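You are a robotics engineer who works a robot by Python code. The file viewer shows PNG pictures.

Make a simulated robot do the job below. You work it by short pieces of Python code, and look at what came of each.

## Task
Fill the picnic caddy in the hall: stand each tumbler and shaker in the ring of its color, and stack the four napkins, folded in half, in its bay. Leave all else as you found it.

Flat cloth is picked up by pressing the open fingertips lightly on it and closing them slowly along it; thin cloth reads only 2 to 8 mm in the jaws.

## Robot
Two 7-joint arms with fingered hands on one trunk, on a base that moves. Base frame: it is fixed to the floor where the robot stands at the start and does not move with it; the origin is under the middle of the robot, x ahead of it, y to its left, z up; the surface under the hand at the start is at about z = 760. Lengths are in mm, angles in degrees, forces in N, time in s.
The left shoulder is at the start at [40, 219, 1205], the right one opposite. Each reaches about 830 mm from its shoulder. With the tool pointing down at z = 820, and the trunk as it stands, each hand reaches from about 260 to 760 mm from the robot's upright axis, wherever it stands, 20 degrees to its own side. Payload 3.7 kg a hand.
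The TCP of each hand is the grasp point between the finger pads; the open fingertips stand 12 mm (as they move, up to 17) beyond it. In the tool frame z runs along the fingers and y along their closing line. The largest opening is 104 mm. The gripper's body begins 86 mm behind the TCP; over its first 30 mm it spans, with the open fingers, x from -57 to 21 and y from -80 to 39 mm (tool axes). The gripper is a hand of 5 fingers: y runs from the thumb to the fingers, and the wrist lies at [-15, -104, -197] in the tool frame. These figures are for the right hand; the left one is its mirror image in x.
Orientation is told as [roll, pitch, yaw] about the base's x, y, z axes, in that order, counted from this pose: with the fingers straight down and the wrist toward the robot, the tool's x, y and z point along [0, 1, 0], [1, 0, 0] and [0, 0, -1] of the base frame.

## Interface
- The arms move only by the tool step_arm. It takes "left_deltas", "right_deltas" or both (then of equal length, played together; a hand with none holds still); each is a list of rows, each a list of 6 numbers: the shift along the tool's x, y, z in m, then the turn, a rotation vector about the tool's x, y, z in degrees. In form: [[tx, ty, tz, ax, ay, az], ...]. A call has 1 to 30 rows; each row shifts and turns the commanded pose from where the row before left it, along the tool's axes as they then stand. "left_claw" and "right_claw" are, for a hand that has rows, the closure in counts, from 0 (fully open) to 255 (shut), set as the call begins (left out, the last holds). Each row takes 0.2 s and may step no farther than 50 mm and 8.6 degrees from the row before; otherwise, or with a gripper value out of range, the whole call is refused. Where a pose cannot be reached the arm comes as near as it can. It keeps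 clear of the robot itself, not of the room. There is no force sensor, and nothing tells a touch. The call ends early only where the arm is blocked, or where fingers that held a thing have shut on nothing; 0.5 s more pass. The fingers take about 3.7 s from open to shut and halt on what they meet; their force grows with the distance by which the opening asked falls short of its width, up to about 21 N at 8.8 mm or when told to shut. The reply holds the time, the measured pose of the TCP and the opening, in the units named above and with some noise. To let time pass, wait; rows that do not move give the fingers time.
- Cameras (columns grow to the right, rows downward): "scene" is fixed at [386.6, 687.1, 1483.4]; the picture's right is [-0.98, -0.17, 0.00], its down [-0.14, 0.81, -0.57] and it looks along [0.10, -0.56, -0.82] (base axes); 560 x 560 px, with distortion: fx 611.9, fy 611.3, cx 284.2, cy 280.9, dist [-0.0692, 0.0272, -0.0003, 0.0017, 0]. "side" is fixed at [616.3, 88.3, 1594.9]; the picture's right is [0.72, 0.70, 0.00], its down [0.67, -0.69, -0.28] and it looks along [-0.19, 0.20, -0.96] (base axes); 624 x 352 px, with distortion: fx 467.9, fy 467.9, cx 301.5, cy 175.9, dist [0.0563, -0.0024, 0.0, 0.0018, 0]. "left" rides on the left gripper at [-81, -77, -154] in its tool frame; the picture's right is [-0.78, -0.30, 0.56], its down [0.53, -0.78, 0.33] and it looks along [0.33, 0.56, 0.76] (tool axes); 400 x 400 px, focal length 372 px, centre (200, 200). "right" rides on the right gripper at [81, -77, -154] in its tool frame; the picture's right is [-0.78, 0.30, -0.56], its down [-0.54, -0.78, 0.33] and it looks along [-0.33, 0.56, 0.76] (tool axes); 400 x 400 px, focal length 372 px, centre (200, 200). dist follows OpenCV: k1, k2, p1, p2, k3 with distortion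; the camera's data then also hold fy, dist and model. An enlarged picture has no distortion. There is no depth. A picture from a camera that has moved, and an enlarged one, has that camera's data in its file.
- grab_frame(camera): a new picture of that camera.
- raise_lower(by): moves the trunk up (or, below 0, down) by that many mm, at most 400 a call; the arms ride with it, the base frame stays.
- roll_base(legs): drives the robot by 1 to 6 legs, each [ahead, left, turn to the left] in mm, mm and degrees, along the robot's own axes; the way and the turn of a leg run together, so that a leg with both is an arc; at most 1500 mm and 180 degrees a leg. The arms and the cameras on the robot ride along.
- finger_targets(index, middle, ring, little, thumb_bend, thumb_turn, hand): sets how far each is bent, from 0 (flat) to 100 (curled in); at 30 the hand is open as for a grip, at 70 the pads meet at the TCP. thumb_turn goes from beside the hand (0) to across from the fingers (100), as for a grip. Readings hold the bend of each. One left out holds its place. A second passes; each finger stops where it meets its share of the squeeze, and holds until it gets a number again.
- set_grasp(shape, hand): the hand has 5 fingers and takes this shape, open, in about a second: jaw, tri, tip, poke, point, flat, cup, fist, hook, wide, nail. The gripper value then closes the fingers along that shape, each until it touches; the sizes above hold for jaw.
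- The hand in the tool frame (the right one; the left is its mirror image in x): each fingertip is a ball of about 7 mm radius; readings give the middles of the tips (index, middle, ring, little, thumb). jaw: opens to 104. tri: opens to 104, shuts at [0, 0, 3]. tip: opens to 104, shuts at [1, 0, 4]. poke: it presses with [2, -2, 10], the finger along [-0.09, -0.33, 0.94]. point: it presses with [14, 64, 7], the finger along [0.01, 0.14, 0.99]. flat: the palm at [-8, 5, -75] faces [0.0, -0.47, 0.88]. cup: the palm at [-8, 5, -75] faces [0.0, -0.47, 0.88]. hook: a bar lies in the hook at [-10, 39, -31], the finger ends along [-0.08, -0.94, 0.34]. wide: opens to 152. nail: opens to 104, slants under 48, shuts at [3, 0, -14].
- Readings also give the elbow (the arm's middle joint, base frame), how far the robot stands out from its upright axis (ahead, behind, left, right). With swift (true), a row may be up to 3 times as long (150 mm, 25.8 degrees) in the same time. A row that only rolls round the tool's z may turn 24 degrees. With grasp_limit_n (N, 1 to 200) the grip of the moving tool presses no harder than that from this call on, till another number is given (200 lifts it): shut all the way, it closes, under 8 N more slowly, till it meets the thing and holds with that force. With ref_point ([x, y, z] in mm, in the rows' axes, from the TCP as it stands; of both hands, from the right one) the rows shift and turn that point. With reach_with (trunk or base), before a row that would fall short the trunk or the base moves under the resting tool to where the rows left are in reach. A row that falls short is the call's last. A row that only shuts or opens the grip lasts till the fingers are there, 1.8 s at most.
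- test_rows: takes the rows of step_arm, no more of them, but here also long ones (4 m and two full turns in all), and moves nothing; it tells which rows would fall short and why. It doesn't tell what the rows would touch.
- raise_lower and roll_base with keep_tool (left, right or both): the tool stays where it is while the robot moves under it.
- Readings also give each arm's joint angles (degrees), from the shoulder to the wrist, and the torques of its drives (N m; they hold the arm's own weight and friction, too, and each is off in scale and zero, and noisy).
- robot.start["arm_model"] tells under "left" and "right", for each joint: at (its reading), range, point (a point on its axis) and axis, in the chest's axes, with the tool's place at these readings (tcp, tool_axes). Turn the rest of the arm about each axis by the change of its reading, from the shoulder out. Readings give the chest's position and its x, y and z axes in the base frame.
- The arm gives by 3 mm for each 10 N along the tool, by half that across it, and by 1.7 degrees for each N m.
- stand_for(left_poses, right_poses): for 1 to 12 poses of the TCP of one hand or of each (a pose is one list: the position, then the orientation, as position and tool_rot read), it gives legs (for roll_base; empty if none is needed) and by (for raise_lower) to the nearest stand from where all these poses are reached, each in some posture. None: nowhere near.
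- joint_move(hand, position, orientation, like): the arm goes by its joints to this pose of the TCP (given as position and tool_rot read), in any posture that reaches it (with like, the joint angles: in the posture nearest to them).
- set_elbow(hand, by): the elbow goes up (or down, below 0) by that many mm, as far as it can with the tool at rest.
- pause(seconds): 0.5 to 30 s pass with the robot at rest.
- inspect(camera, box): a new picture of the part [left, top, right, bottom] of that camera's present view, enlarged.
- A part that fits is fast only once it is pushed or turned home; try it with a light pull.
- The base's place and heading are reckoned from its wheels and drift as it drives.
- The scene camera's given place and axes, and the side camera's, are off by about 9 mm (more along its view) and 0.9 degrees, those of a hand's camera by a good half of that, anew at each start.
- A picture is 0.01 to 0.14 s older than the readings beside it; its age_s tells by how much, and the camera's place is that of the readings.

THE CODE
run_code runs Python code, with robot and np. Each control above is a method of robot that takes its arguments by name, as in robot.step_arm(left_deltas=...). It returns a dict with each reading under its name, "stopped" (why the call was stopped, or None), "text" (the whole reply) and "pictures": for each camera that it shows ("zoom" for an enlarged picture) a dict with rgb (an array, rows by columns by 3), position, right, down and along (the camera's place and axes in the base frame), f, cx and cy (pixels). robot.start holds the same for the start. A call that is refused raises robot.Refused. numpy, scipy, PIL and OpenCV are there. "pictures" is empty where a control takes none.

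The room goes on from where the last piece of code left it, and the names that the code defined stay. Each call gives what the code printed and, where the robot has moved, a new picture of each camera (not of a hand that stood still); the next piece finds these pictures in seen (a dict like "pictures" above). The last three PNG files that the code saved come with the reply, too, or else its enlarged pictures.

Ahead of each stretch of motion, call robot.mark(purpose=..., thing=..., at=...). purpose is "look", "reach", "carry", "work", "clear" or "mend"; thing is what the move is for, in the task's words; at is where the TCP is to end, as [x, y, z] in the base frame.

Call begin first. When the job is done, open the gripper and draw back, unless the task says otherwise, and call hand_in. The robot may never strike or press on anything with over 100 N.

Request:
begin()

```text
The code runs in /workdir/runs/start0.
time_s: 0.0
left_position: [340.6, 361.5, 939.3]
left_tool_rot: [-0.4, 0.4, -0.2]
left_finger_gap: 103.6
left_shape: jaw
left_bend: [30.0, 30.0, 30.0, 30.0, 30.0, 97.0]
left_fingertips: [[-5.7, 56.9, 2.1], [11.4, 58.7, 3.7], [28.8, 60.3, -0.2], [43.3, 57.1, -18.9], [0.0, -58.5, 2.1]]
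left_joint angles: [-14.7, 42.2, 27.2, 137.2, 47.3, -89.8, 15.3]
left_joint torques: [3.96, 7.56, 5.11, 2.61, -0.24, 0.78, -0.08]
left_elbow: [-1.2, 439.1, 979.1]
right_position: [289.0, 45.9, 889.3]
right_tool_rot: [0.0, 0.4, 0.4]
right_finger_gap: 103.7
right_shape: jaw
right_bend: [30.0, 30.0, 30.0, 30.0, 30.0, 97.0]
right_fingertips: [[6.8, 57.7, 3.4], [-11.0, 59.0, 3.6], [-28.2, 58.9, 0.2], [-43.0, 57.4, -19.1], [-0.3, -59.4, 1.7]]
right_joint angles: [7.9, -5.3, -61.2, 126.8, -29.8, -113.0, 44.3]
right_joint torques: [6.92, -5.98, 0.68, 3.66, -0.52, 0.59, 0.08]
right_elbow: [93.2, -172.1, 895.0]
trunk travel left (down, up): [-441.0, 30.0]
robot x, y, heading: [4.4, -1.1, -0.0]
stands out: [420.0, 310.0, 520.0, 280.0]
chest position: [0.2, 2.4, 1204.2]
chest axes: [[1.0, 0.0, -0.0002], [0.0, 1.0, -0.002], [0.0002, 0.002, 1.0]]
at 0 s; pictures: scene, right, left, side
```

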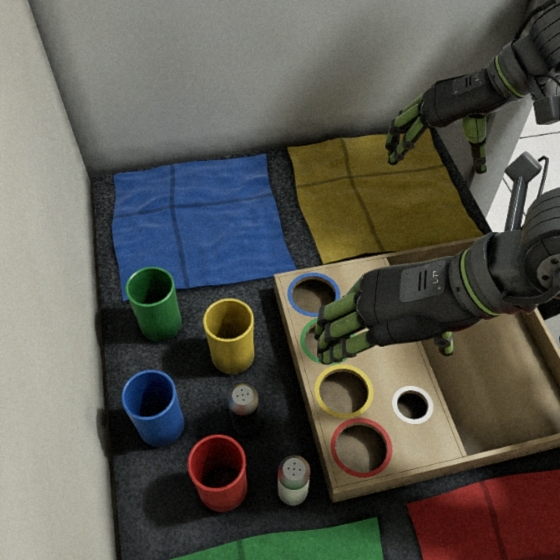

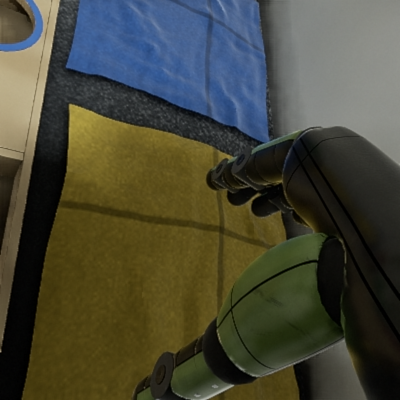

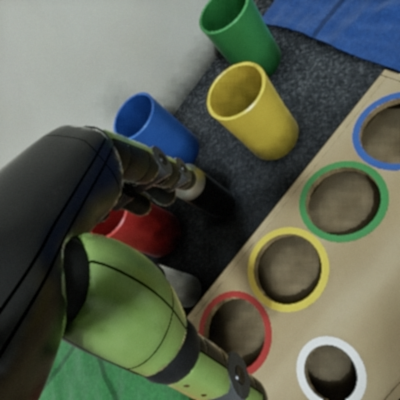

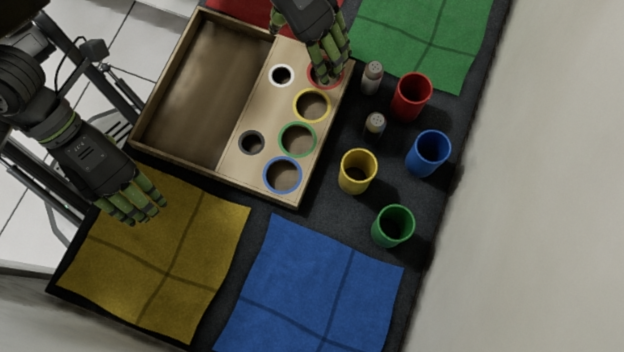

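```python
import numpy as np, cv2, json
from PIL import Image
s=robot.start
print(s.keys())
for k,v in s['pictures'].items():
    print(k,{a:(b if a!='rgb' else b.shape) for a,b in v.items()})
print(s['arm_model'])
for c in ['scene','side']:
    im=s['pictures'][c]['rgb']
    Image.fromarray(im).resize((im.shape[1]*2,im.shape[0]*2),Image.LANCZOS).save(f'{c}2.png')
```

```text
dict_keys(['stopped', 'text', 'time_s', 'left_position', 'left_tool_rot', 'left_finger_gap', 'left_shape', 'left_bend', 'left_fingertips', 'left_joint angles', 'left_joint torques', 'left_elbow', 'right_position', 'right_tool_rot', 'right_finger_gap', 'right_shape', 'right_bend', 'right_fingertips', 'right_joint angles', 'right_joint torques', 'right_elbow', 'trunk travel left (down, up)', 'robot x, y, heading', 'stands out', 'chest position', 'chest axes', 'pictures', 'arm_model'])
scene {'position': array([ 386.6,  687.1, 1483.4]), 'right': array([-0.9848, -0.1737,  0.    ]), 'down': array([-0.1423,  0.8072, -0.5728]), 'along': array([ 0.0995, -0.5641, -0.8197]), 'f': 611.9, 'cx': 284.2, 'cy': 280.9, 'fy': 611.3, 'dist': array([-0.0692,  0.0272, -0.0003,  0.0017,  0.    ]), 'model': 'radial', 'age_s': 0.044, 'rgb': (560, 560, 3)}
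right {'position': array([ 212.3,  126.3, 1043.9]), 'right': array([ 0.3055, -0.7734,  0.5554]), 'down': array([-0.7743, -0.5413, -0.3278]), 'along': array([ 0.5541, -0.3299, -0.7643]), 'f': 371.5, 'cx': 200.0, 'cy': 200.0, 'age_s': 0.037, 'rgb': (400, 400, 3)}
left {'position': array([ 264.6,  281.4, 1094.5]), 'right': array([-0.3012, -0.7791, -0.5498]), 'down': array([-0.777 ,  0.5347, -0.332 ]), 'along': array([ 0.5527,  0.3272, -0.7665]), 'f': 371.5, 'cx': 200.0, 'cy': 200.0, 'age_s': 0.026, 'rgb': (400, 400, 3)}
side {'position': array([ 616.3,   88.3, 1594.9]), 'right': array([0.7167, 0.6973, 0.    ]), 'down': array([ 0.6703, -0.6889, -0.2757]), 'along': array([-0.1923,  0.1976, -0.9612]), 'f': 467.9, 'cx': 301.5, 'cy': 175.9, 'fy': 467.9, 'dist': array([ 0.0563, -0.0024,  0.    ,  0.0018,  0.    ]), 'model': 'radial', 'age_s': 0.047, 'rgb': (352, 624, 3)}
{'left': {'at': [-14.66, 42.24, 27.19, 137.24, 47.28, -89.84, 15.32], 'range': [[-66.0, 170.0], [-23.0, 147.0], [-147.0, 147.0], [2.0, 144.0], [-164.0, 164.0], [-115.0, 115.0], [-172.0, 172.0]], 'point': [[39.8, 148.2, 0.9], [39.8, 216.8, 1.0], [22.0, 280.9, -67.0], [-0.8, 437.2, -224.3], [83.0, 426.5, -179.1], [237.2, 373.7, -64.7], [270.0, 373.5, -108.9]], 'axis': [[0.0, -1.0, -0.002], [0.9675, 0.0005, -0.2529], [0.1872, -0.6737, 0.7149], [0.2909, -0.6571, -0.6954], [-0.7745, 0.265, -0.5744], [-0.2154, -0.9642, -0.1545], [-0.597, 0.0048, 0.8022]], 'slides': [False, False, False, False, False, False, False], 'tcp': [340.4, 357.7, -262.6], 'tool_axes': [[0.0035, 1.0, -0.0034], [1.0, -0.0035, -0.006], [-0.006, -0.0034, -1.0]]}, 'right': {'at': [7.9, -5.29, -61.23, 126.77, -29.8, -112.99, 44.29], 'range': [[-66.0, 170.0], [-23.0, 147.0], [-147.0, 147.0], [2.0, 144.0], [-164.0, 164.0], [-115.0, 115.0], [-172.0, 172.0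]], 'point': [[39.8, -153.0, 0.3], [39.8, -221.5, 0.2], [52.8, -212.5, -93.7], [92.6, -174.2, -309.7], [127.6, -102.0, -257.3], [185.5, 25.9, -116.1], [218.4, 26.3, -160.3]], 'axis': [[0.0, -1.0, -0.002], [-0.9905, 0.0003, -0.1377], [0.1371, 0.0942, -0.9861], [0.8743, -0.4794, 0.0758], [0.2909, 0.6426, 0.7088], [0.5656, -0.713, 0.4143], [0.5968, 0.0071, -0.8024]], 'slides': [False, False, False, False, False, False, False], 'tcp': [288.6, 42.3, -314.0], 'tool_axes': [[-0.0074, 1.0, 0.0033], [1.0, 0.0074, -0.0063], [-0.0063, 0.0033, -1.0]]}}
at 0 s; pictures: scene2.png, side2.png
```

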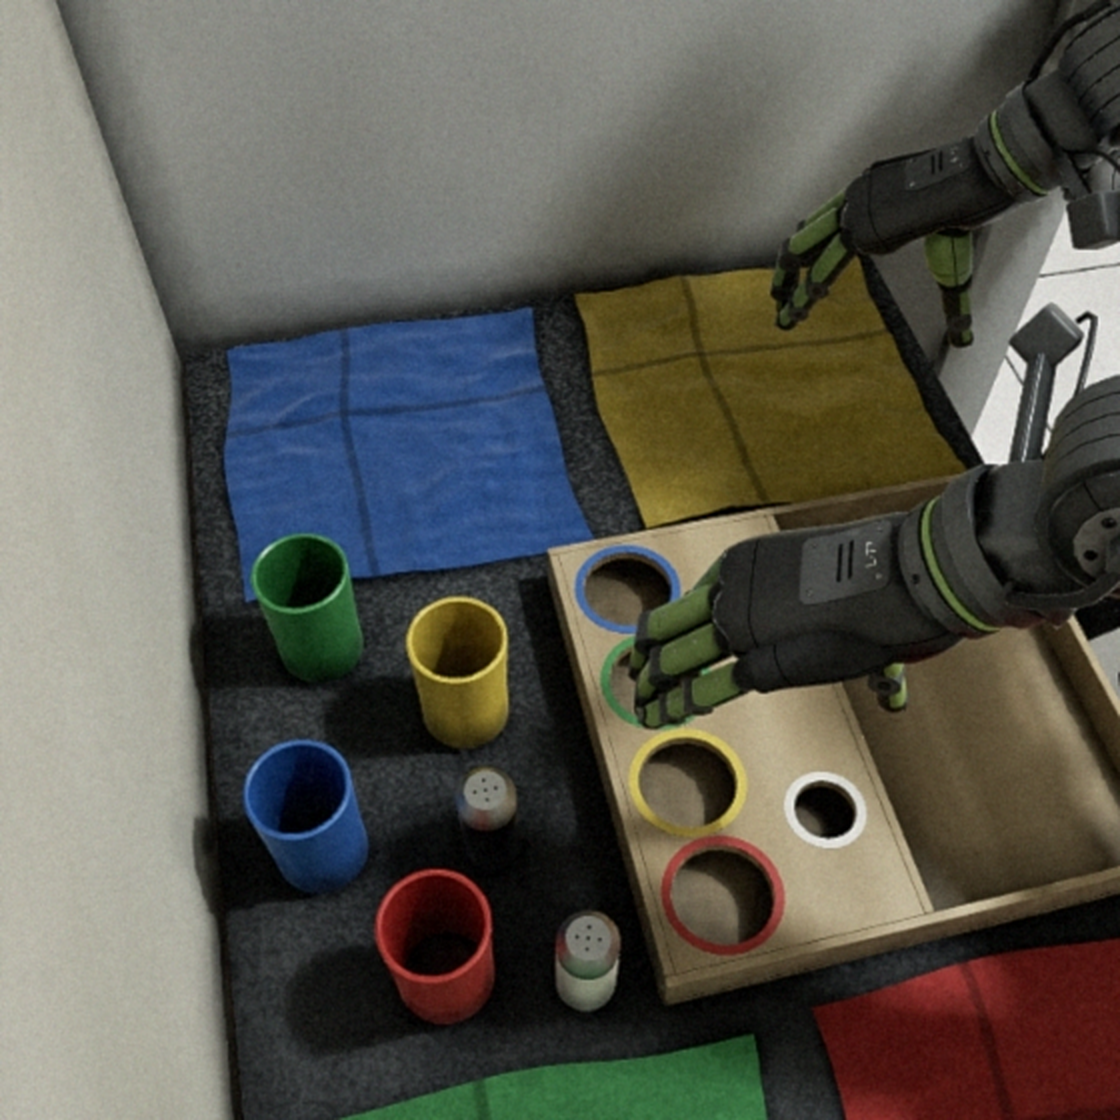

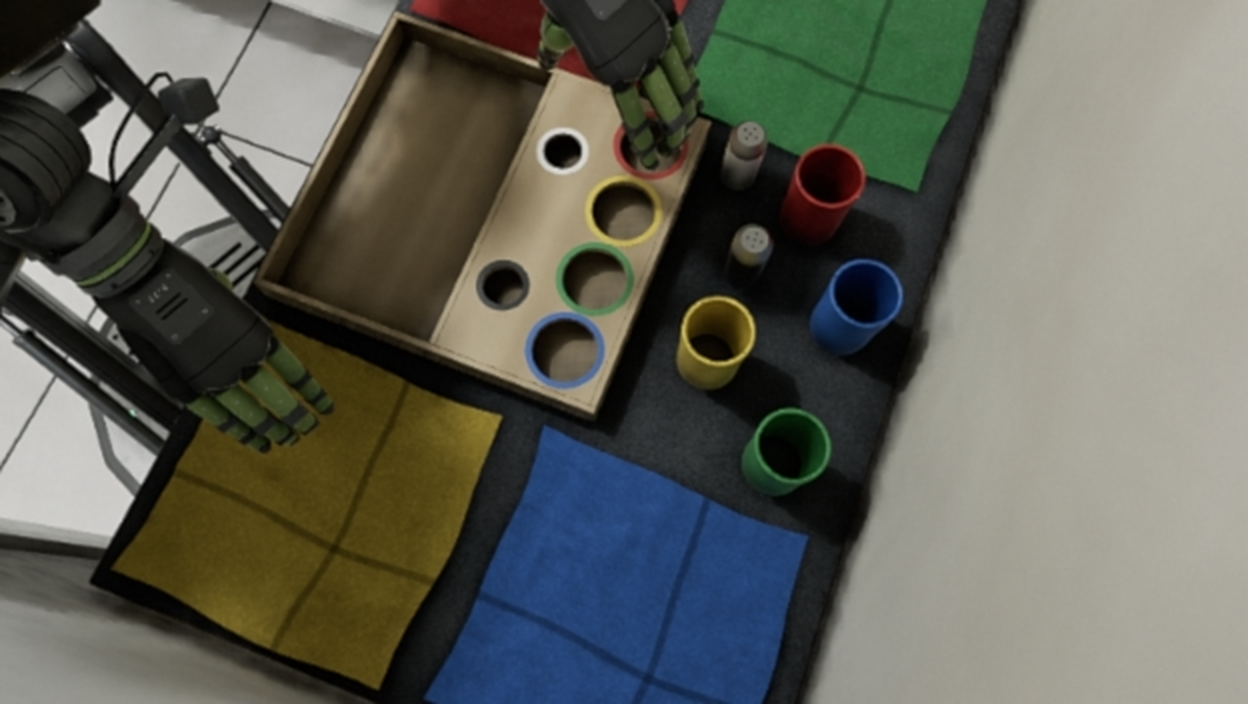

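```python
from scipy.spatial.transform import Rotation as Rot
def camR(c): return np.array([c['right'],c['down'],c['along']],float)
def proj(c,P):
    P=np.atleast_2d(np.array(P,float)); q=(P-np.array(c['position']))@camR(c).T
    x=q[:,0]/q[:,2]; y=q[:,1]/q[:,2]
    if c.get('dist') is not None:
        k1,k2,p1,p2,k3=c['dist']; r2=x*x+y*y; g=1+k1*r2+k2*r2**2+k3*r2**3
        x,y=x*g+2*p1*x*y+p2*(r2+2*x*x), y*g+p1*(r2+2*y*y)+2*p2*x*y
    return np.stack([c['f']*x+c['cx'],c.get('fy',c['f'])*y+c['cy']],1)
def ray(c,u,v):
    x=(u-c['cx'])/c['f']; y=(v-c['cy'])/c.get('fy',c['f'])
    if c.get('dist') is not None:
        k1,k2,p1,p2,k3=c['dist']; x0,y0=x,y
        for _ in range(20):
            r2=x*x+y*y; g=1+k1*r2+k2*r2**2+k3*r2**3
            x=(x0-2*p1*x*y-p2*(r2+2*x*x))/g; y=(y0-p1*(r2+2*y*y)-2*p2*x*y)/g
    d=camR(c).T@np.array([x,y,1.]); return d/np.linalg.norm(d)
def onz(c,u,v,z):
    d=ray(c,u,v); p=np.array(c['position'],float); return p+d*(z-p[2])/d[2]
def tri(*obs):
    A=np.zeros((3,3)); b=np.zeros(3); L=[]
    for c,u,v in obs:
        d=ray(c,u,v); M=np.eye(3)-np.outer(d,d); A+=M; b+=M@np.array(c['position']); L.append((M,np.array(c['position'])))
    P=np.linalg.solve(A,b); return P,[round(float(np.linalg.norm(M@(P-p))),1) for M,p in L]
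def ortho(c,z,x0=100,x1=900,y0=-250,y1=900,sc=1.0,grid=True):
    # image up = +x, image left=+y
    xs=np.arange(x1,x0,-1/sc); ys=np.arange(y1,y0,-1/sc)
    X,Y=np.meshgrid(xs,ys,indexing='ij')
    P=np.stack([X.ravel(),Y.ravel(),np.full(X.size,z)],1)
    uv=proj(c,P).astype(np.float32)
    q=(P-np.array(c['position']))@camR(c).T
    bad=(q[:,2]<=1)|(np.hypot(q[:,0],q[:,1])>1.2*q[:,2]); uv[bad]=-10
    im=cv2.remap(c['rgb'],uv[:,0].reshape(X.shape),uv[:,1].reshape(X.shape),cv2.INTER_CUBIC)
    if grid:
        st=100 if sc<1.5 else 50
        for x in range(int(np.ceil(x0/st))*st,int(x1)+1,st):
            r=int((x1-x)*sc); ov=im.copy(); cv2.line(ov,(0,r),(im.shape[1],r),(255,255,255),1); im=cv2.addWeighted(ov,.35,im,.65,0); cv2.putText(im,str(x),(2,r-2),0,.4,(255,255,0),1)
        for y in range(int(np.ceil(y0/st))*st,int(y1)+1,st):
            r=int((y1-y)*sc); ov=im.copy(); cv2.line(ov,(r,0),(r,im.shape[0]),(255,255,255),1); im=cv2.addWeighted(ov,.35,im,.65,0); cv2.putText(im,str(y),(r+2,12),0,.4,(255,255,0),1)
    return im
def save(im,n): Image.fromarray(im).save(n)
S0=s['pictures']
save(ortho(S0['scene'],760),'o1.png'); save(ortho(S0['side'],760),'o2.png')
```

```text
at 0 s; pictures: o1.png, o2.png
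```

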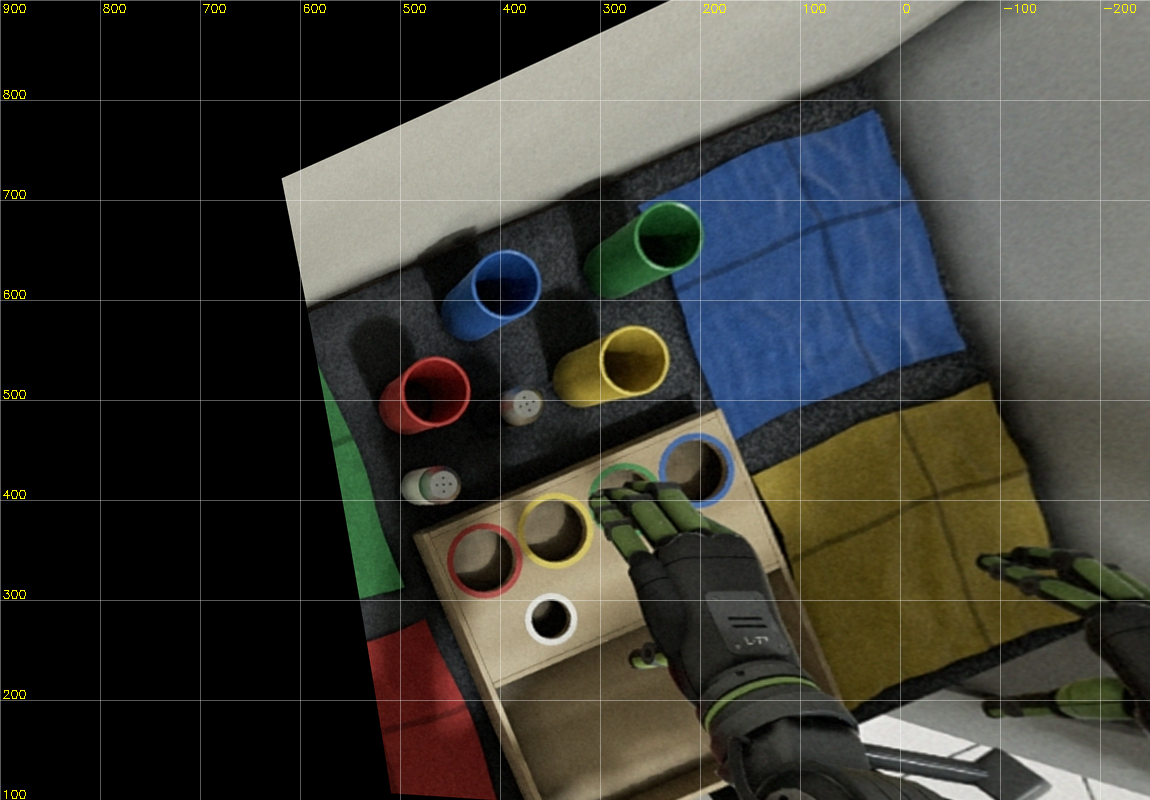

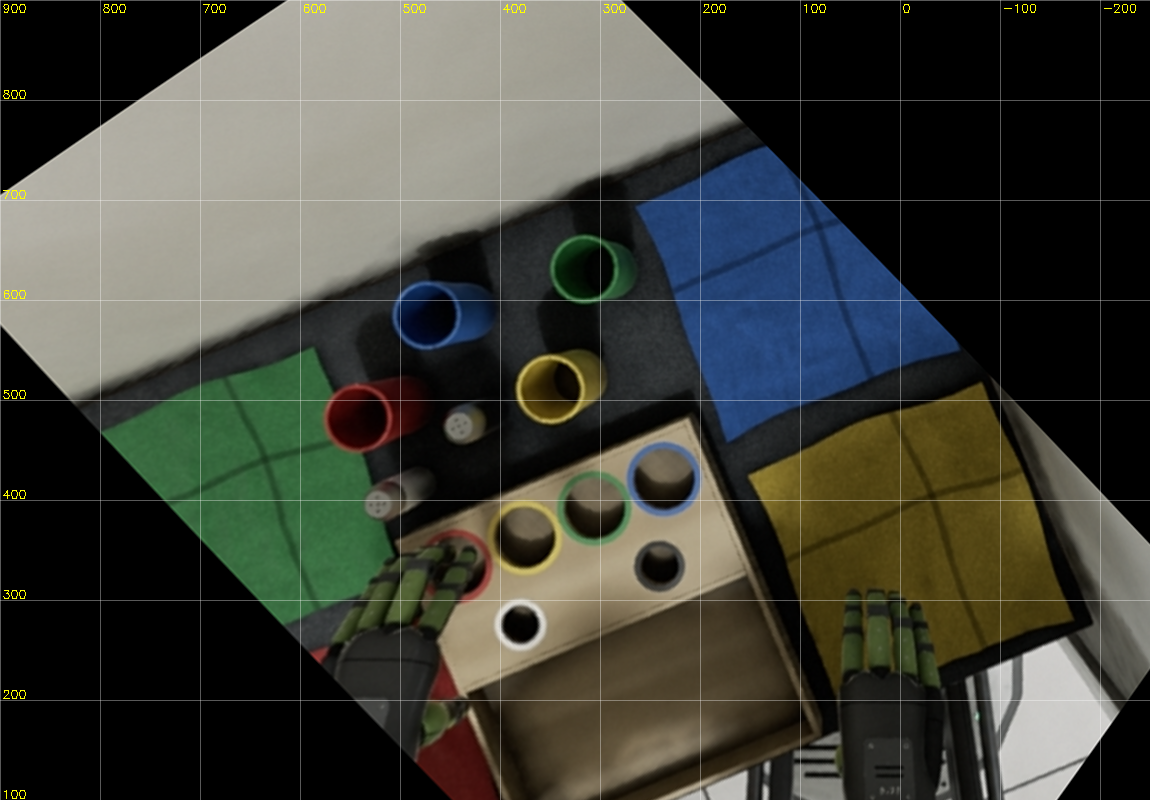

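```python
Z={}
def zoom(cam,box,name=None):
    r=robot.inspect(camera=cam,box=[int(b) for b in box]); z=r['pictures']['zoom']
    if name: save(z['rgb'],name+'.png'); Z[name]=z
    return z
z=zoom('scene',[100,250,380,530],'sc_a'); print({a:(b if a!='rgb' else b.shape) for a,b in z.items()})
z=zoom('side',[310,40,480,260],'si_a'); print({a:(b if a!='rgb' else b.shape) for a,b in z.items()})
z=zoom('side',[120,0,370,220],'si_b')
```

```text
{'position': array([ 386.6,  687.1, 1483.4]), 'right': array([-0.9848, -0.1737,  0.    ]), 'down': array([-0.1423,  0.8072, -0.5728]), 'along': array([ 0.0995, -0.5641, -0.8197]), 'f': 1201.9, 'cx': 369.3, 'cy': 61.1, 'age_s': 0.044, 'rgb': (560, 560, 3)}
{'position': array([ 616.3,   88.3, 1594.9]), 'right': array([0.7167, 0.6973, 0.    ]), 'down': array([ 0.6703, -0.6889, -0.2757]), 'along': array([-0.1923,  0.1976, -0.9612]), 'f': 747.4, 'cx': 164.1, 'cy': 216.0, 'age_s': 0.047, 'rgb': (350, 624, 3)}
at 0 s; pictures: sc_a.png, si_a.png, si_b.png
```

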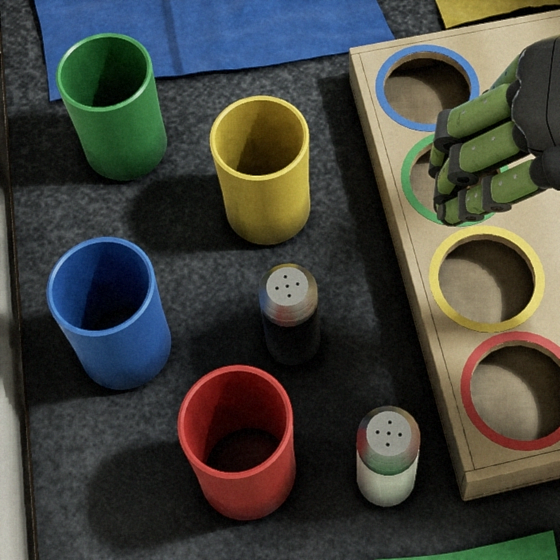

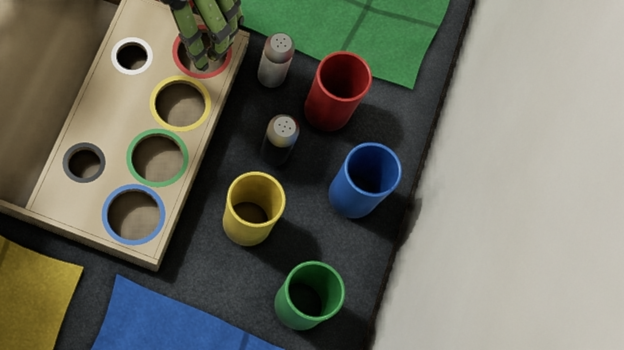

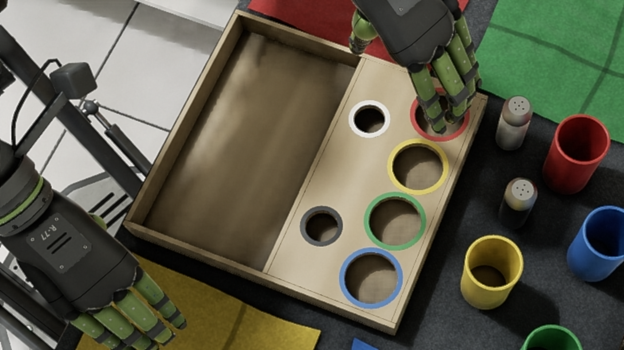

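```python
A=Z['sc_a'];B=Z['si_b'];C=Z['si_a'];L0=S0['left'];R0=S0['right']
obs={
'Tg':[(A,105,70),(C,316,289),(L0,225,10)],
'Ty':[(A,260,136),(C,256,199),(L0,237,91)],
'Tb':[(A,102,286),(C,372,169),(L0,134,117)],
'Tr':[(A,236,422),(C,344,76)],
'Sk':[(A,287,286),(C,283,128)],
'Sw':[(A,388,433),(C,281,44)],
'Rb':[(A,427,87),(B,371,278)],
'Ry':[(A,487,279),(B,418,166),(L0,289,269)],
'Rg':[(B,394,220),(L0,344,202)],
'Rw':[(S0['scene'],412.3,405),(B,369,119),(L0,332,372)],
'Rr':[(S0['scene'],361.3,447.5),(L0,236,333)],
'c1':[(A,349,47),(B,393,329)],
'nb':[(S0['scene'],123,300),(S0['side'],404,268)],
'ny':[(S0['scene'],288,147),(S0['side'],190,345)],
}
for k,o in obs.items():
    P,e=tri(*o); print(k,P.round(1),e, tri(*o[:2])[0].round(1))
def patch(c,ctr,z,R=60,sc=4):
    xs=ctr[0]+np.arange(R,-R,-1/sc); ys=ctr[1]+np.arange(R,-R,-1/sc)
    X,Y=np.meshgrid(xs,ys,indexing='ij')
    uv=proj(c,np.stack([X.ravel(),Y.ravel(),np.full(X.size,z)],1)).astype(np.float32)
    return cv2.remap(c['rgb'],uv[:,0].reshape(X.shape),uv[:,1].reshape(X.shape),cv2.INTER_CUBIC)
```

```text
Tg [629.1 287.3 848.9] [0.5, 6.3, 5.9] [628.6 291.2 855.1]
Ty [521.5 317.3 848.2] [1.1, 4.8, 4.4] [521.5 320.2 852. ]
Tb [588.4 429.2 847.4] [1.6, 3.2, 3.8] [587.5 431.3 849.3]
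Tr [495.  493.9 847.5] [2.0, 2.0] [495.  493.9 847.5]
Sk [486.2 406.8 834.5] [1.5, 1.5] [486.2 406.8 834.5]
Sw [415.2 481.6 834.3] [2.6, 2.6] [415.2 481.6 834.3]
Rb [429.  229.4 796.1] [1.9, 1.9] [429.  229.4 796.1]
Ry [371.4 361.3 790.7] [1.9, 4.5, 3.9] [371.8 363.7 794.4]
Rg [399.2 293.8 792.1] [4.0, 4.0] [399.2 293.8 792.1]
Rw [287.7 365.4 791.3] [2.1, 3.5, 2.9] [288.2 367.2 793.9]
Rr [342.8 426.7 788.2] [2.0, 2.0] [342.8 426.7 788.2]
c1 [487.5 205.3 796.2] [1.4, 1.4] [487.5 205.3 796.2]
nb [693.4 263.8 763.3] [0.7, 0.7] [693.4 263.8 763.3]
ny [518.3 -80.1 765.1] [2.8, 2.8] [518.3 -80.1 765.1]
at 0 s; pictures: none, as the robot has not moved
```

```python
init={k:tri(*o[:2])[0] for k,o in obs.items()}
init['Rk']=onz(B,321,225,794); init['Rg']=onz(B,394,220,794); init['Rr']=np.array([343,429,794.])
def zoom_at(cam,P,half):
    u,v=proj(S0[cam],P)[0]; H,W=S0[cam]['rgb'].shape[:2]
    a=W/H
    l=int(np.clip(u-half*a,0,W-2*half*a)); t=int(np.clip(v-half,0,H-2*half))
    return zoom(cam,[l,t,l+2*half*a,t+2*half])
ZZ={}
names=['Tg','Ty','Tb','Tr','Sk','Sw','Rb','Rg','Ry','Rr','Rk','Rw']
for k in names:
    ZZ[k,'scene']=zoom_at('scene',init[k],55); ZZ[k,'side']=zoom_at('side',init[k],36)
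rows=[]
for cam in ['scene','side','left']:
    rows.append(np.hstack([patch(ZZ[k,cam] if cam!='left' else L0,init[k],init[k][2],45,2.5) for k in names[:6]]))
for cam in ['scene','side','left']:
    rows.append(np.hstack([patch(ZZ[k,cam] if cam!='left' else L0,init[k],init[k][2],45,2.5) for k in names[6:]]))
save(np.vstack(rows),'p.png')
```

```text
at 0 s; pictures: p.png
```

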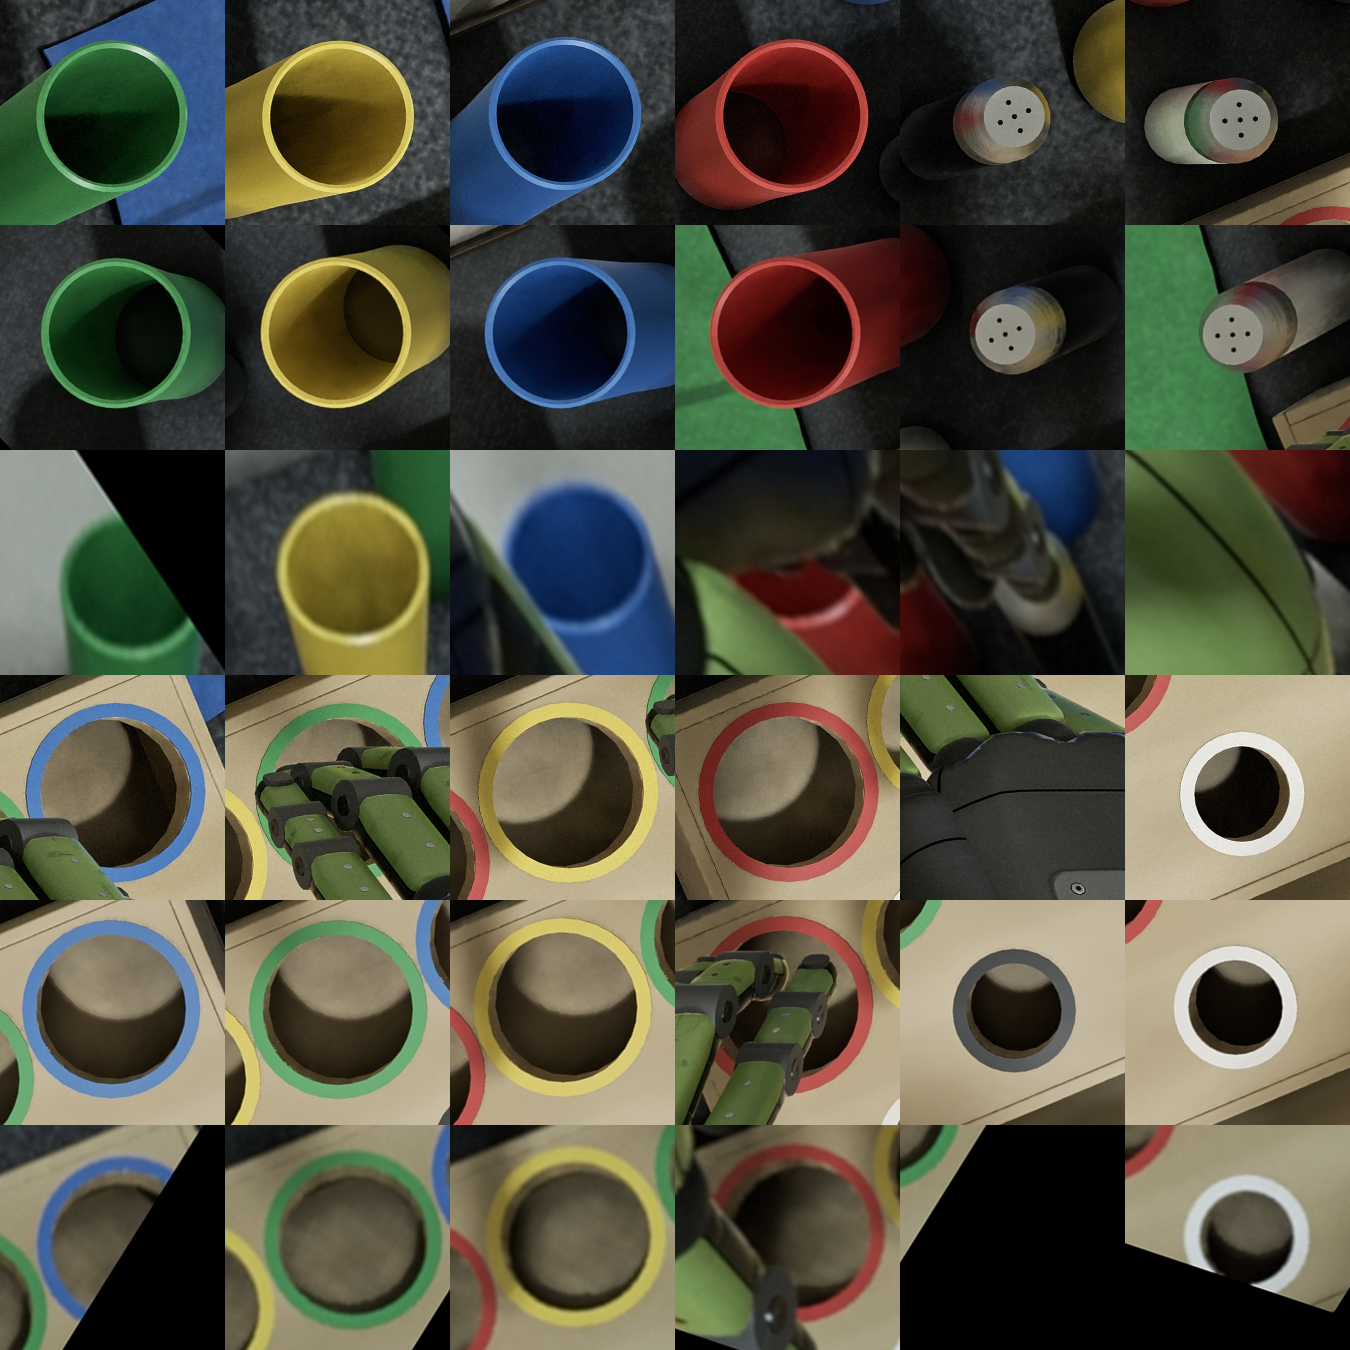

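```python
from scipy.optimize import least_squares
from scipy.ndimage import map_coordinates, gaussian_filter, gaussian_filter1d
def sample(c,P,sig=0.8):
    uv=proj(c,P.reshape(-1,3)); im=c['rgb'].astype(float)
    key='_g%.1f'%sig
    if key not in c: c[key]=gaussian_filter(im,(sig,sig,0))
    g=c[key]
    out=np.stack([map_coordinates(g[...,i],[uv[:,1]-.0,uv[:,0]-.0],order=1,cval=np.nan) for i in range(3)],1)
    return out.reshape(P.shape[:-1]+(3,))
def fitcirc(c,ctr,r,mode='abs',win=(4,2,1.2),ang=None,fixr=False):
    ctr=np.array(ctr,float).copy(); th=np.radians(np.arange(0,360,4)) if ang is None else np.radians(ang)
    for w in win:
        rr=r+np.arange(-w,w+.01,.1)
        P=np.stack([ctr[0]+np.outer(np.cos(th),rr),ctr[1]+np.outer(np.sin(th),rr),np.full((len(th),len(rr)),ctr[2])],-1)
        I=sample(c,P); g=np.gradient(I,axis=1)
        G={'abs':np.linalg.norm(g,axis=2),'up':g.sum(2),'dn':-g.sum(2)}[mode]
        ok=~np.isnan(G).any(1); G=np.nan_to_num(G); j=G.argmax(1); ok&=(j>0)&(j<len(rr)-1)
        pts=P[np.arange(len(th)),j][ok,:2]
        f=lambda p:np.hypot(pts[:,0]-p[0],pts[:,1]-p[1])-(r if fixr else p[2])
        o=least_squares(f,[ctr[0],ctr[1],r],loss='cauchy',f_scale=.3); ctr[:2]=o.x[:2]
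        if not fixr: r=o.x[2]
    return ctr,r,int((np.abs(f(o.x))<.4).sum())
# start offsets read from the patch sheet (px in 225 px tiles, 2.5 px/mm)
pc={'scene':dict(Tg=(112,116),Ty=(113,116),Tb=(115,114),Tr=(117,115),Sk=(114,117),Sw=(115,120),Rb=(115,116),Rg=(119,117),Ry=(118,117),Rr=(113,117),Rw=(117,119)),
'side':dict(Tg=(116,108),Ty=(111,108),Tb=(110,108),Tr=(110,108),Sk=(105,109),Sw=(107,110),Rb=(111,109),Rg=(113,109),Ry=(113,107),Rr=(109,105),Rk=(114,111),Rw=(110,107)),
'left':dict(Ty=(129,118),Tb=(129,106),Rg=(128,115),Ry=(126,110),Rr=(120,107),Rw=(121,111),Rb=(126,121),Tg=(136,135))}
OB=[]
for cam in pc:
    for k,(a,b) in pc[cam].items():
        c=ZZ[k,cam] if cam!='left' else L0
        ctr=init[k]+np.array([(112.5-b)/2.5,(112.5-a)/2.5,0])
        r,mode={'T':(27,'up'),'S':(12,'dn'),'R':(35.6,'abs')}[k[0]]
        if k in('Rk','Rw'): r=24.6
        ce,rr,n=fitcirc(c,ctr,r,mode,win=(2.5,1.5,1))
        print(cam,k,ce.round(1),round(rr,2),n,(ce-ctr).round(1)[:2])
        OB.append((cam,k,ce,rr,n))
for cam,pts in {'side':[(270/2,0),(365/2,55/2),(0,530/2),(100/2,560/2),(0,548/2)],'scene':[(1060/2,205/2),(965/2,425/2)]}.items():
    for u,v in pts: print(cam,u,v,onz(S0[cam],u,v,0).round(),onz(S0[cam],u,v,760).round())
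z=zoom('side',[80,0,240,90],'a');z=zoom('side',[0,200,240,335],'b');z=zoom('scene',[380,0,560,260],'c')
```

```text
scene Tg [627.3 291.6 855.1] 27.12 85 [0.1 0.2]
scene Ty [520.  320.2 852. ] 27.22 90 [-0.1  0.1]
scene Tb [587.3 430.6 849.3] 27.39 90 [0.4 0.2]
scene Tr [493.8 492.3 847.5] 27.44 90 [-0.2  0.3]
scene Sk [484.7 406.3 834.5] 12.21 90 [0.3 0.1]
scene Sw [412.4 480.8 834.3] 12.19 90 [0.2 0.2]
scene Rb [427.2 228.4 796.1] 35.88 77 [-0.4 -0. ]
scene Rg [398.6 294.3 794. ] 36.05 60 [-0.3 -0.4]
scene Ry [370.  361.6 794.4] 35.89 87 [-0.   0.1]
scene Rr [341.4 428.8 794. ] 35.96 90 [ 0.2 -0. ]
scene Rw [285.8 365.4 793.9] 24.78 90 [0.2 0.1]
side Tg [630.6 290.  855.1] 26.79 90 [0.2 0.2]
side Ty [523.6 321.  852. ] 26.9 90 [0.3 0.2]
side Tb [589.6 432.5 849.3] 26.97 90 [0.3 0.2]
side Tr [497.1 495.1 847.5] 27.01 90 [0.3 0.2]
side Sk [487.7 409.8 834.5] 12.07 90 [0.1 0.1]
side Sw [416.5 483.7 834.3] 12.05 90 [ 0.3 -0.2]
side Rb [430.5 230.1 796.1] 35.56 89 [0.1 0.1]
side Rg [402.1 297.2 794. ] 35.68 89 [-0.   0.1]
side Ry [374.  363.9 794.4] 35.54 89 [-0.   0.5]
side Rr [346.2 430.5 794. ] 35.64 67 [0.2 0.1]
side Rk [346.5 234.7 794. ] 24.61 90 [0.3 0.1]
side Rw [290.3 368.2 793.9] 24.58 90 [-0.1  0. ]
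left Ty [518.7 314.  852. ] 26.34 62 [-0.6  0.4]
left Tb [590.8 425.8 849.3] 26.88 40 [0.8 1. ]
left Rg [399.7 291.3 794. ] 35.67 84 [0.  0.3]
left Ry [372.3 358.6 794.4] 35.89 73 [-0.5  0.3]
left Rr [344.5 426.4 794. ] 35.88 60 [-0.7  0.4]
left Rw [288.3 363.6 793.9] 24.98 63 [-0.5 -0.1]
left Rb [426.  224.4 796.1] 35.29 41 [0.4 0.4]
left Tg [621.  283.2 855.1] 26.37 30 [1.3 1.4]
side 135.0 0 [-671.  475.    0.] [-57. 290. 760.]
side 182.5 27.5 [-449.  523.    0.] [ 59. 316. 760.]
side 0 265.0 [-203. -496.    0.] [ 188. -218.  760.]
side 50.0 280.0 [ -47. -415.    0.] [ 269. -175.  760.]
side 0 274.0 [-179. -513.    0.] [ 200. -227.  760.]
scene 530.0 102.5 [ -205. -1306.     0.] [  98. -285.  760.]
scene 482.5 212.5 [ -17. -711.   -0.] [190.   5. 760.]
at 0 s; pictures: a.png, b.png, c.png
```

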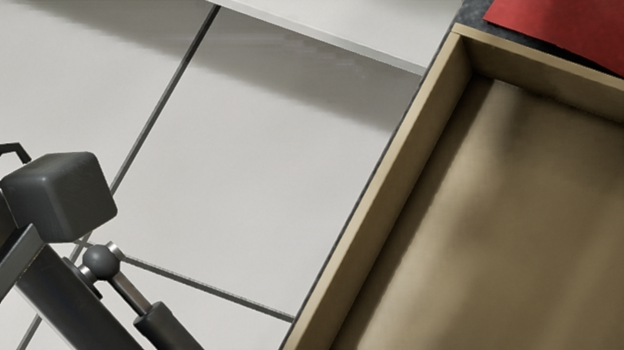

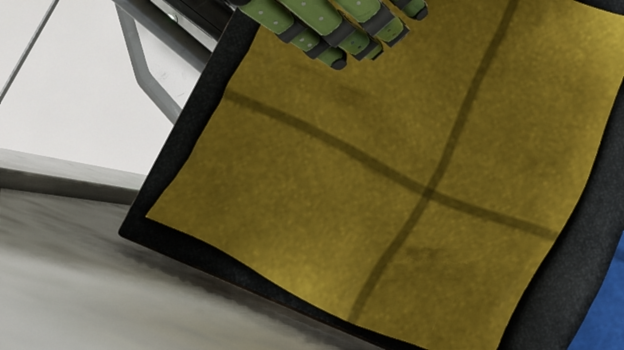

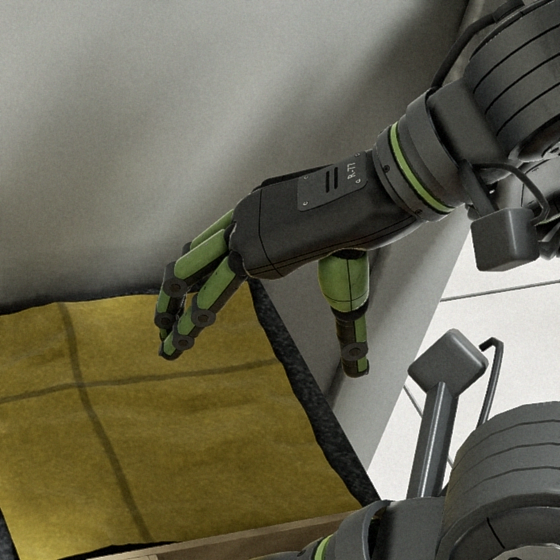

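```python
RB=np.array([[0,1,0],[1,0,0],[0,0,-1]],float).T
def rpy2R(r): return Rot.from_euler('xyz',r,degrees=True).as_matrix()@RB
def R2rpy(R): return Rot.from_matrix(R@RB.T).as_euler('xyz',degrees=True)
def pose(st,h): return np.array(st[h+'_position'],float),rpy2R(st[h+'_tool_rot'])
def tips(st,h):
    p,R=pose(st,h); return p+np.array(st[h+'_fingertips'])@R.T
def draw_balls(z,P,r=7,col=(255,0,255)):
    im=z['rgb'].copy()
    for p in np.atleast_2d(P):
        u,v=proj(z,p)[0]; d=(p-z['position'])@z['along']
        cv2.circle(im,(int(u*16),int(v*16)),int(16*r*z['f']/d),col,1,cv2.LINE_AA,4)
    return im
ims=[];ZT={}
for cam in ['scene','side']:
    row=[]
    for h in ['left','right']:
        T=tips(s,h); z=zoom_at(cam,(T[1]+T[4])/2,80 if cam=='scene' else 55); ZT[cam,h]=z
        row.append(draw_balls(z,T))
    save(np.hstack(row),f't_{cam}.png')
for u,v in [(225,0),(425,66),(205,2),(420,76)]: print(onz(Z['a'],u,v,0).round())
```

```text
[-667.  483.    0.]
[-464.  573.    0.]
[-680.  468.    0.]
[-459.  562.    0.]
at 0 s; pictures: t_scene.png, t_side.png
```

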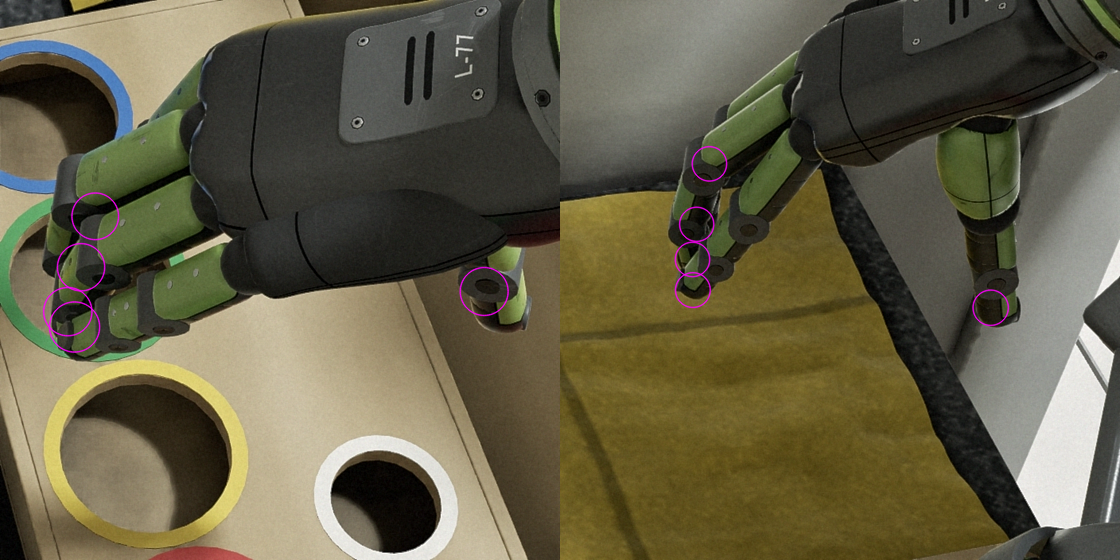

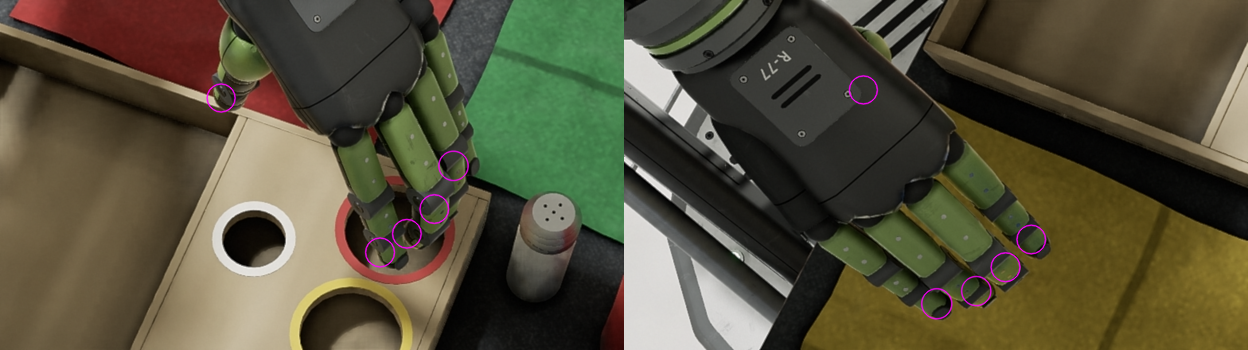

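```python
def camadj(c,d):  # d: shift(3, base), rotvec(3, deg, base)
    Q=Rot.from_rotvec(np.radians(d[3:6])).as_matrix(); o={k:v for k,v in c.items()}
    o['position']=np.array(c['position'])+d[:3]
    for k in('right','down','along'): o[k]=Q@np.array(c[k])
    return o
BA=[]  # cam key, cam dict, point name, uv, sigma mm
for cam,k,ce,rr,n in OB:
    if n<40 : continue
    c=ZZ[k,cam] if cam!='left' else L0
    BA.append((cam,c,k,proj(c,ce)[0],0.25 if n>70 and cam!='left' else 0.6, rr*c['f']/((ce-c['position'])@c['along'])))
extra=[('scene',S0['scene'],'nb',(123,300)),('side',S0['side'],'nb',(404,268)),('scene',S0['scene'],'ny',(288,147)),('side',S0['side'],'ny',(190,345)),
('side',S0['side'],'ny2',(251,208)),('right',R0,'ny2',(69,104)),('side',S0['side'],'nb2',(271.5,213)),('right',R0,'nb2',(66.5,68)),
('side',S0['side'],'nyx',(166.5,274.5)),('right',R0,'nyx',(222,230)),('scene',S0['scene'],'nyx',(350,177)),
('side',S0['side'],'nbx',(325,338)),('right',R0,'nbx',(209,17)),('scene',S0['scene'],'nbx',(173.5,206.5))]
for cam,c,k,uv in extra: BA.append((cam,c,k,np.array(uv,float),1.5,None))
tipobs=[('scene',ZT['scene','left'],tips(s,'left')[4],(503,309)),('scene',ZT['scene','right'],tips(s,'right')[4],(441,308)),('scene',ZT['scene','right'],tips(s,'right')[0],(135,283)),
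 ('side',ZT['side','left'],tips(s,'left')[0],(389,255)),('side',ZT['side','left'],tips(s,'left')[4],(228,99)),('side',ZT['side','right'],tips(s,'right')[0],(410,243))]
pn=sorted({b[2] for b in BA}); cams=['scene','side','left','right']
grp=lambda k: k[0]
rg=lambda k: 'r' if k in('Rk','Rw') else k[0]
def unpack(x):
    D={c:x[6*i:6*i+6] for i,c in enumerate(cams)}; zs=dict(zip('TSRn',x[24:28])); rs=dict(zip('TSRr',x[28:32]))
    P={k:np.array([x[32+2*i],x[33+2*i],zs[grp(k)]]) for i,k in enumerate(pn)}
    return D,zs,rs,P
def res(x):
    D,zs,rs,P=unpack(x); r=[]
    for cam,c,k,uv,sg,rpx in BA:
        ca=camadj(c,D[cam]); dep=(P[k]-ca['position'])@ca['along']
        r+=list((proj(ca,P[k])[0]-uv)*dep/c['f']/sg)
        if rpx and cam!='left': r.append((rpx*dep/c['f']-rs[rg(k)])/.1)
    for cam,c,p,uv in tipobs:
        ca=camadj(c,D[cam]); dep=(p-ca['position'])@ca['along']; r+=list((proj(ca,p)[0]-uv)*dep/c['f']/3)
    for c in cams:
        f=1 if c in('scene','side') else .65
        r+=list(D[c][:3]/(6*f))+list(D[c][3:]/(.55*f))
    r.append((zs['n']-762)/4)
    return np.array(r)
x0=np.r_[np.zeros(24),850,834,794,762,27,12,35.7,24.7]
for k in pn:
    b=[b for b in BA if b[2]==k][0]; x0=np.r_[x0,onz(b[1],*b[3],{'T':850,'S':834,'R':794,'n':762}[k[0]])[:2]]
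o=least_squares(res,x0,loss='soft_l1'); D,zs,rs,PB=unpack(o.x)
print(o.cost,zs,rs); print({k:v.round(2) for k,v in D.items()})
TH=np.radians(21.5); U=np.array([np.cos(TH),np.sin(TH),0]); V=np.array([-np.sin(TH),np.cos(TH),0]); W=np.array([0,0,1.])
TB=np.array([U,V,W]).T
t2b=lambda p:np.array(p,float)@TB.T
b2t=lambda p:np.array(p,float)@TB
for k in pn: print(k,PB[k].round(1),b2t(PB[k]).round(1))
print(np.round(res(o.x)[-37:-25]*3,1))
```

```text
10.923625429271024 {'T': np.float64(852.0240522657286), 'S': np.float64(838.8922193534146), 'R': np.float64(797.215702804775), 'n': np.float64(762.5117545623079)} {'T': np.float64(26.900072347481288), 'S': np.float64(11.989129974547387), 'R': np.float64(35.48127496687055), 'r': np.float64(24.46812937748762)}
{'scene': array([ 6.57, -3.09, -6.65, -0.09,  0.42, -0.06]), 'side': array([-3.94, -2.53, -0.94,  0.15, -0.07,  0.15]), 'left': array([ 1.51,  3.34,  0.29, -0.18,  0.03,  0.73]), 'right': array([ 1.32, -1.29,  1.28, -0.01, -0.21, -0.19])}
Rb [427.8 229.  797.2] [481.9  56.3 797.2]
Rg [399.7 295.3 797.2] [480.1 128.3 797.2]
Rk [344.6 232.8 797.2] [405.9  90.3 797.2]
Rr [343.3 428.1 797.2] [476.3 272.4 797.2]
Rw [288.3 365.5 797.2] [402.2 234.4 797.2]
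Ry [371.5 361.7 797.2] [478.2 200.4 797.2]
Sk [484.6 407.  838.9] [600.1 201.1 838.9]
Sw [413.7 480.2 838.9] [560.9 295.2 838.9]
Tb [585.8 430.5 852. ] [702.8 185.9 852. ]
Tg [627.1 290.3 852. ] [689.9  40.2 852. ]
Tr [493.7 491.7 852. ] [639.6 276.6 852. ]
Ty [520.1 320.  852. ] [601.2 107.2 852. ]
nb [690.6 263.7 762.5] [739.2  -7.7 762.5]
nb2 [456.2 171.  762.5] [487.1  -8.2 762.5]
nbx [670.1  83.5 762.5] [ 654.1 -168.   762.5]
ny [517.1 -80.8 762.5] [ 451.5 -264.7  762.5]
ny2 [423.8 151.1 762.5] [449.7 -14.7 762.5]
nyx [404.3 -32.  762.5] [ 364.5 -178.   762.5]
[-2.3 -4.1 -1.4 -0.6  1.   1.7 -0.8 -0.2  0.2  0.2  1.  -1.2]
at 0 s; pictures: none, as the robot has not moved
```

```python
TH=np.radians(23.0); U=np.array([np.cos(TH),np.sin(TH),0]); V=np.array([-np.sin(TH),np.cos(TH),0]); TB=np.array([U,V,W]).T
def fx(c,cam): return camadj({k:v for k,v in c.items() if not k.startswith('_g')},D[cam])
def orthoT(c,z,u0=150,u1=830,v0=-330,v1=680,sc=1.3,st=100,grid=True):
    us=np.arange(u1,u0,-1/sc); vs=np.arange(v1,v0,-1/sc); X,Y=np.meshgrid(us,vs,indexing='ij')
    P=t2b(np.stack([X.ravel(),Y.ravel(),np.full(X.size,z)],1))
    uv=proj(c,P).astype(np.float32); q=(P-np.array(c['position']))@camR(c).T
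    uv[(q[:,2]<=1)|(np.hypot(q[:,0],q[:,1])>1.2*q[:,2])]=-10
    im=cv2.remap(c['rgb'],uv[:,0].reshape(X.shape),uv[:,1].reshape(X.shape),cv2.INTER_CUBIC)
    if grid:
        ov=im.copy()
        for x in range(int(np.ceil(u0/st))*st,int(u1)+1,st): r=int((u1-x)*sc); cv2.line(ov,(0,r),(im.shape[1],r),(255,255,255),1)
        for y in range(int(np.ceil(v0/st))*st,int(v1)+1,st): r=int((v1-y)*sc); cv2.line(ov,(r,0),(r,im.shape[0]),(255,255,255),1)
        im=cv2.addWeighted(ov,.3,im,.7,0)
        for x in range(int(np.ceil(u0/st))*st,int(u1)+1,st): cv2.putText(im,str(x),(2,int((u1-x)*sc)-2),0,.4,(255,255,0),1)
        for y in range(int(np.ceil(v0/st))*st,int(v1)+1,st): cv2.putText(im,str(y),(int((v1-y)*sc)+2,12),0,.4,(255,255,0),1)
    return im
for k in pn: print(k,b2t(PB[k]).round(1))
save(orthoT(fx(S0['side'],'side'),762),'o1.png')
save(orthoT(fx(Z['si_b'],'side'),797,150,560,-30,370,2.2,50),'o2.png')
def circ3(ctr,r,R=np.eye(3),n=72):
    t=np.linspace(0,2*np.pi,n); return np.array(ctr)+np.stack([r*np.cos(t),r*np.sin(t),0*t],1)@R.T
def poly(im,c,P,col=(255,0,255)):
    cv2.polylines(im,[(proj(c,P)*16).astype(np.int32)],False,col,1,cv2.LINE_AA,4)
ims=[]
for k in ['Ty','Sw']:
    z=fx(zoom_at('scene',PB[k]-[0,0,45],55),'scene'); im=z['rgb'].copy()
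    poly(im,z,circ3(PB[k],30 if k[0]=='T' else 12)); poly(im,z,circ3([*PB[k][:2],761],27 if k[0]=='T' else 17)); ims.append(im)
save(np.hstack(ims),'o3.png')
```

```text
Rb [483.3  43.6 797.2]
Rg [483.3 115.7 797.2]
Rk [408.1  79.7 797.2]
Rr [483.3 259.9 797.2]
Rw [408.2 223.8 797.2]
Ry [483.2 187.8 797.2]
Sk [605.1 185.3 838.9]
Sw [568.4 280.4 838.9]
Tb [707.4 167.4 852. ]
Tg [690.7  22.1 852. ]
Tr [646.6 259.7 852. ]
Ty [603.8  91.4 852. ]
nb [738.8 -27.1 762.5]
nb2 [486.8 -20.9 762.5]
nbx [ 649.5 -185.   762.5]
ny [ 444.4 -276.4  762.5]
ny2 [449.1 -26.5 762.5]
nyx [ 359.7 -187.5  762.5]
at 0 s; pictures: o1.png, o2.png, o3.png
```

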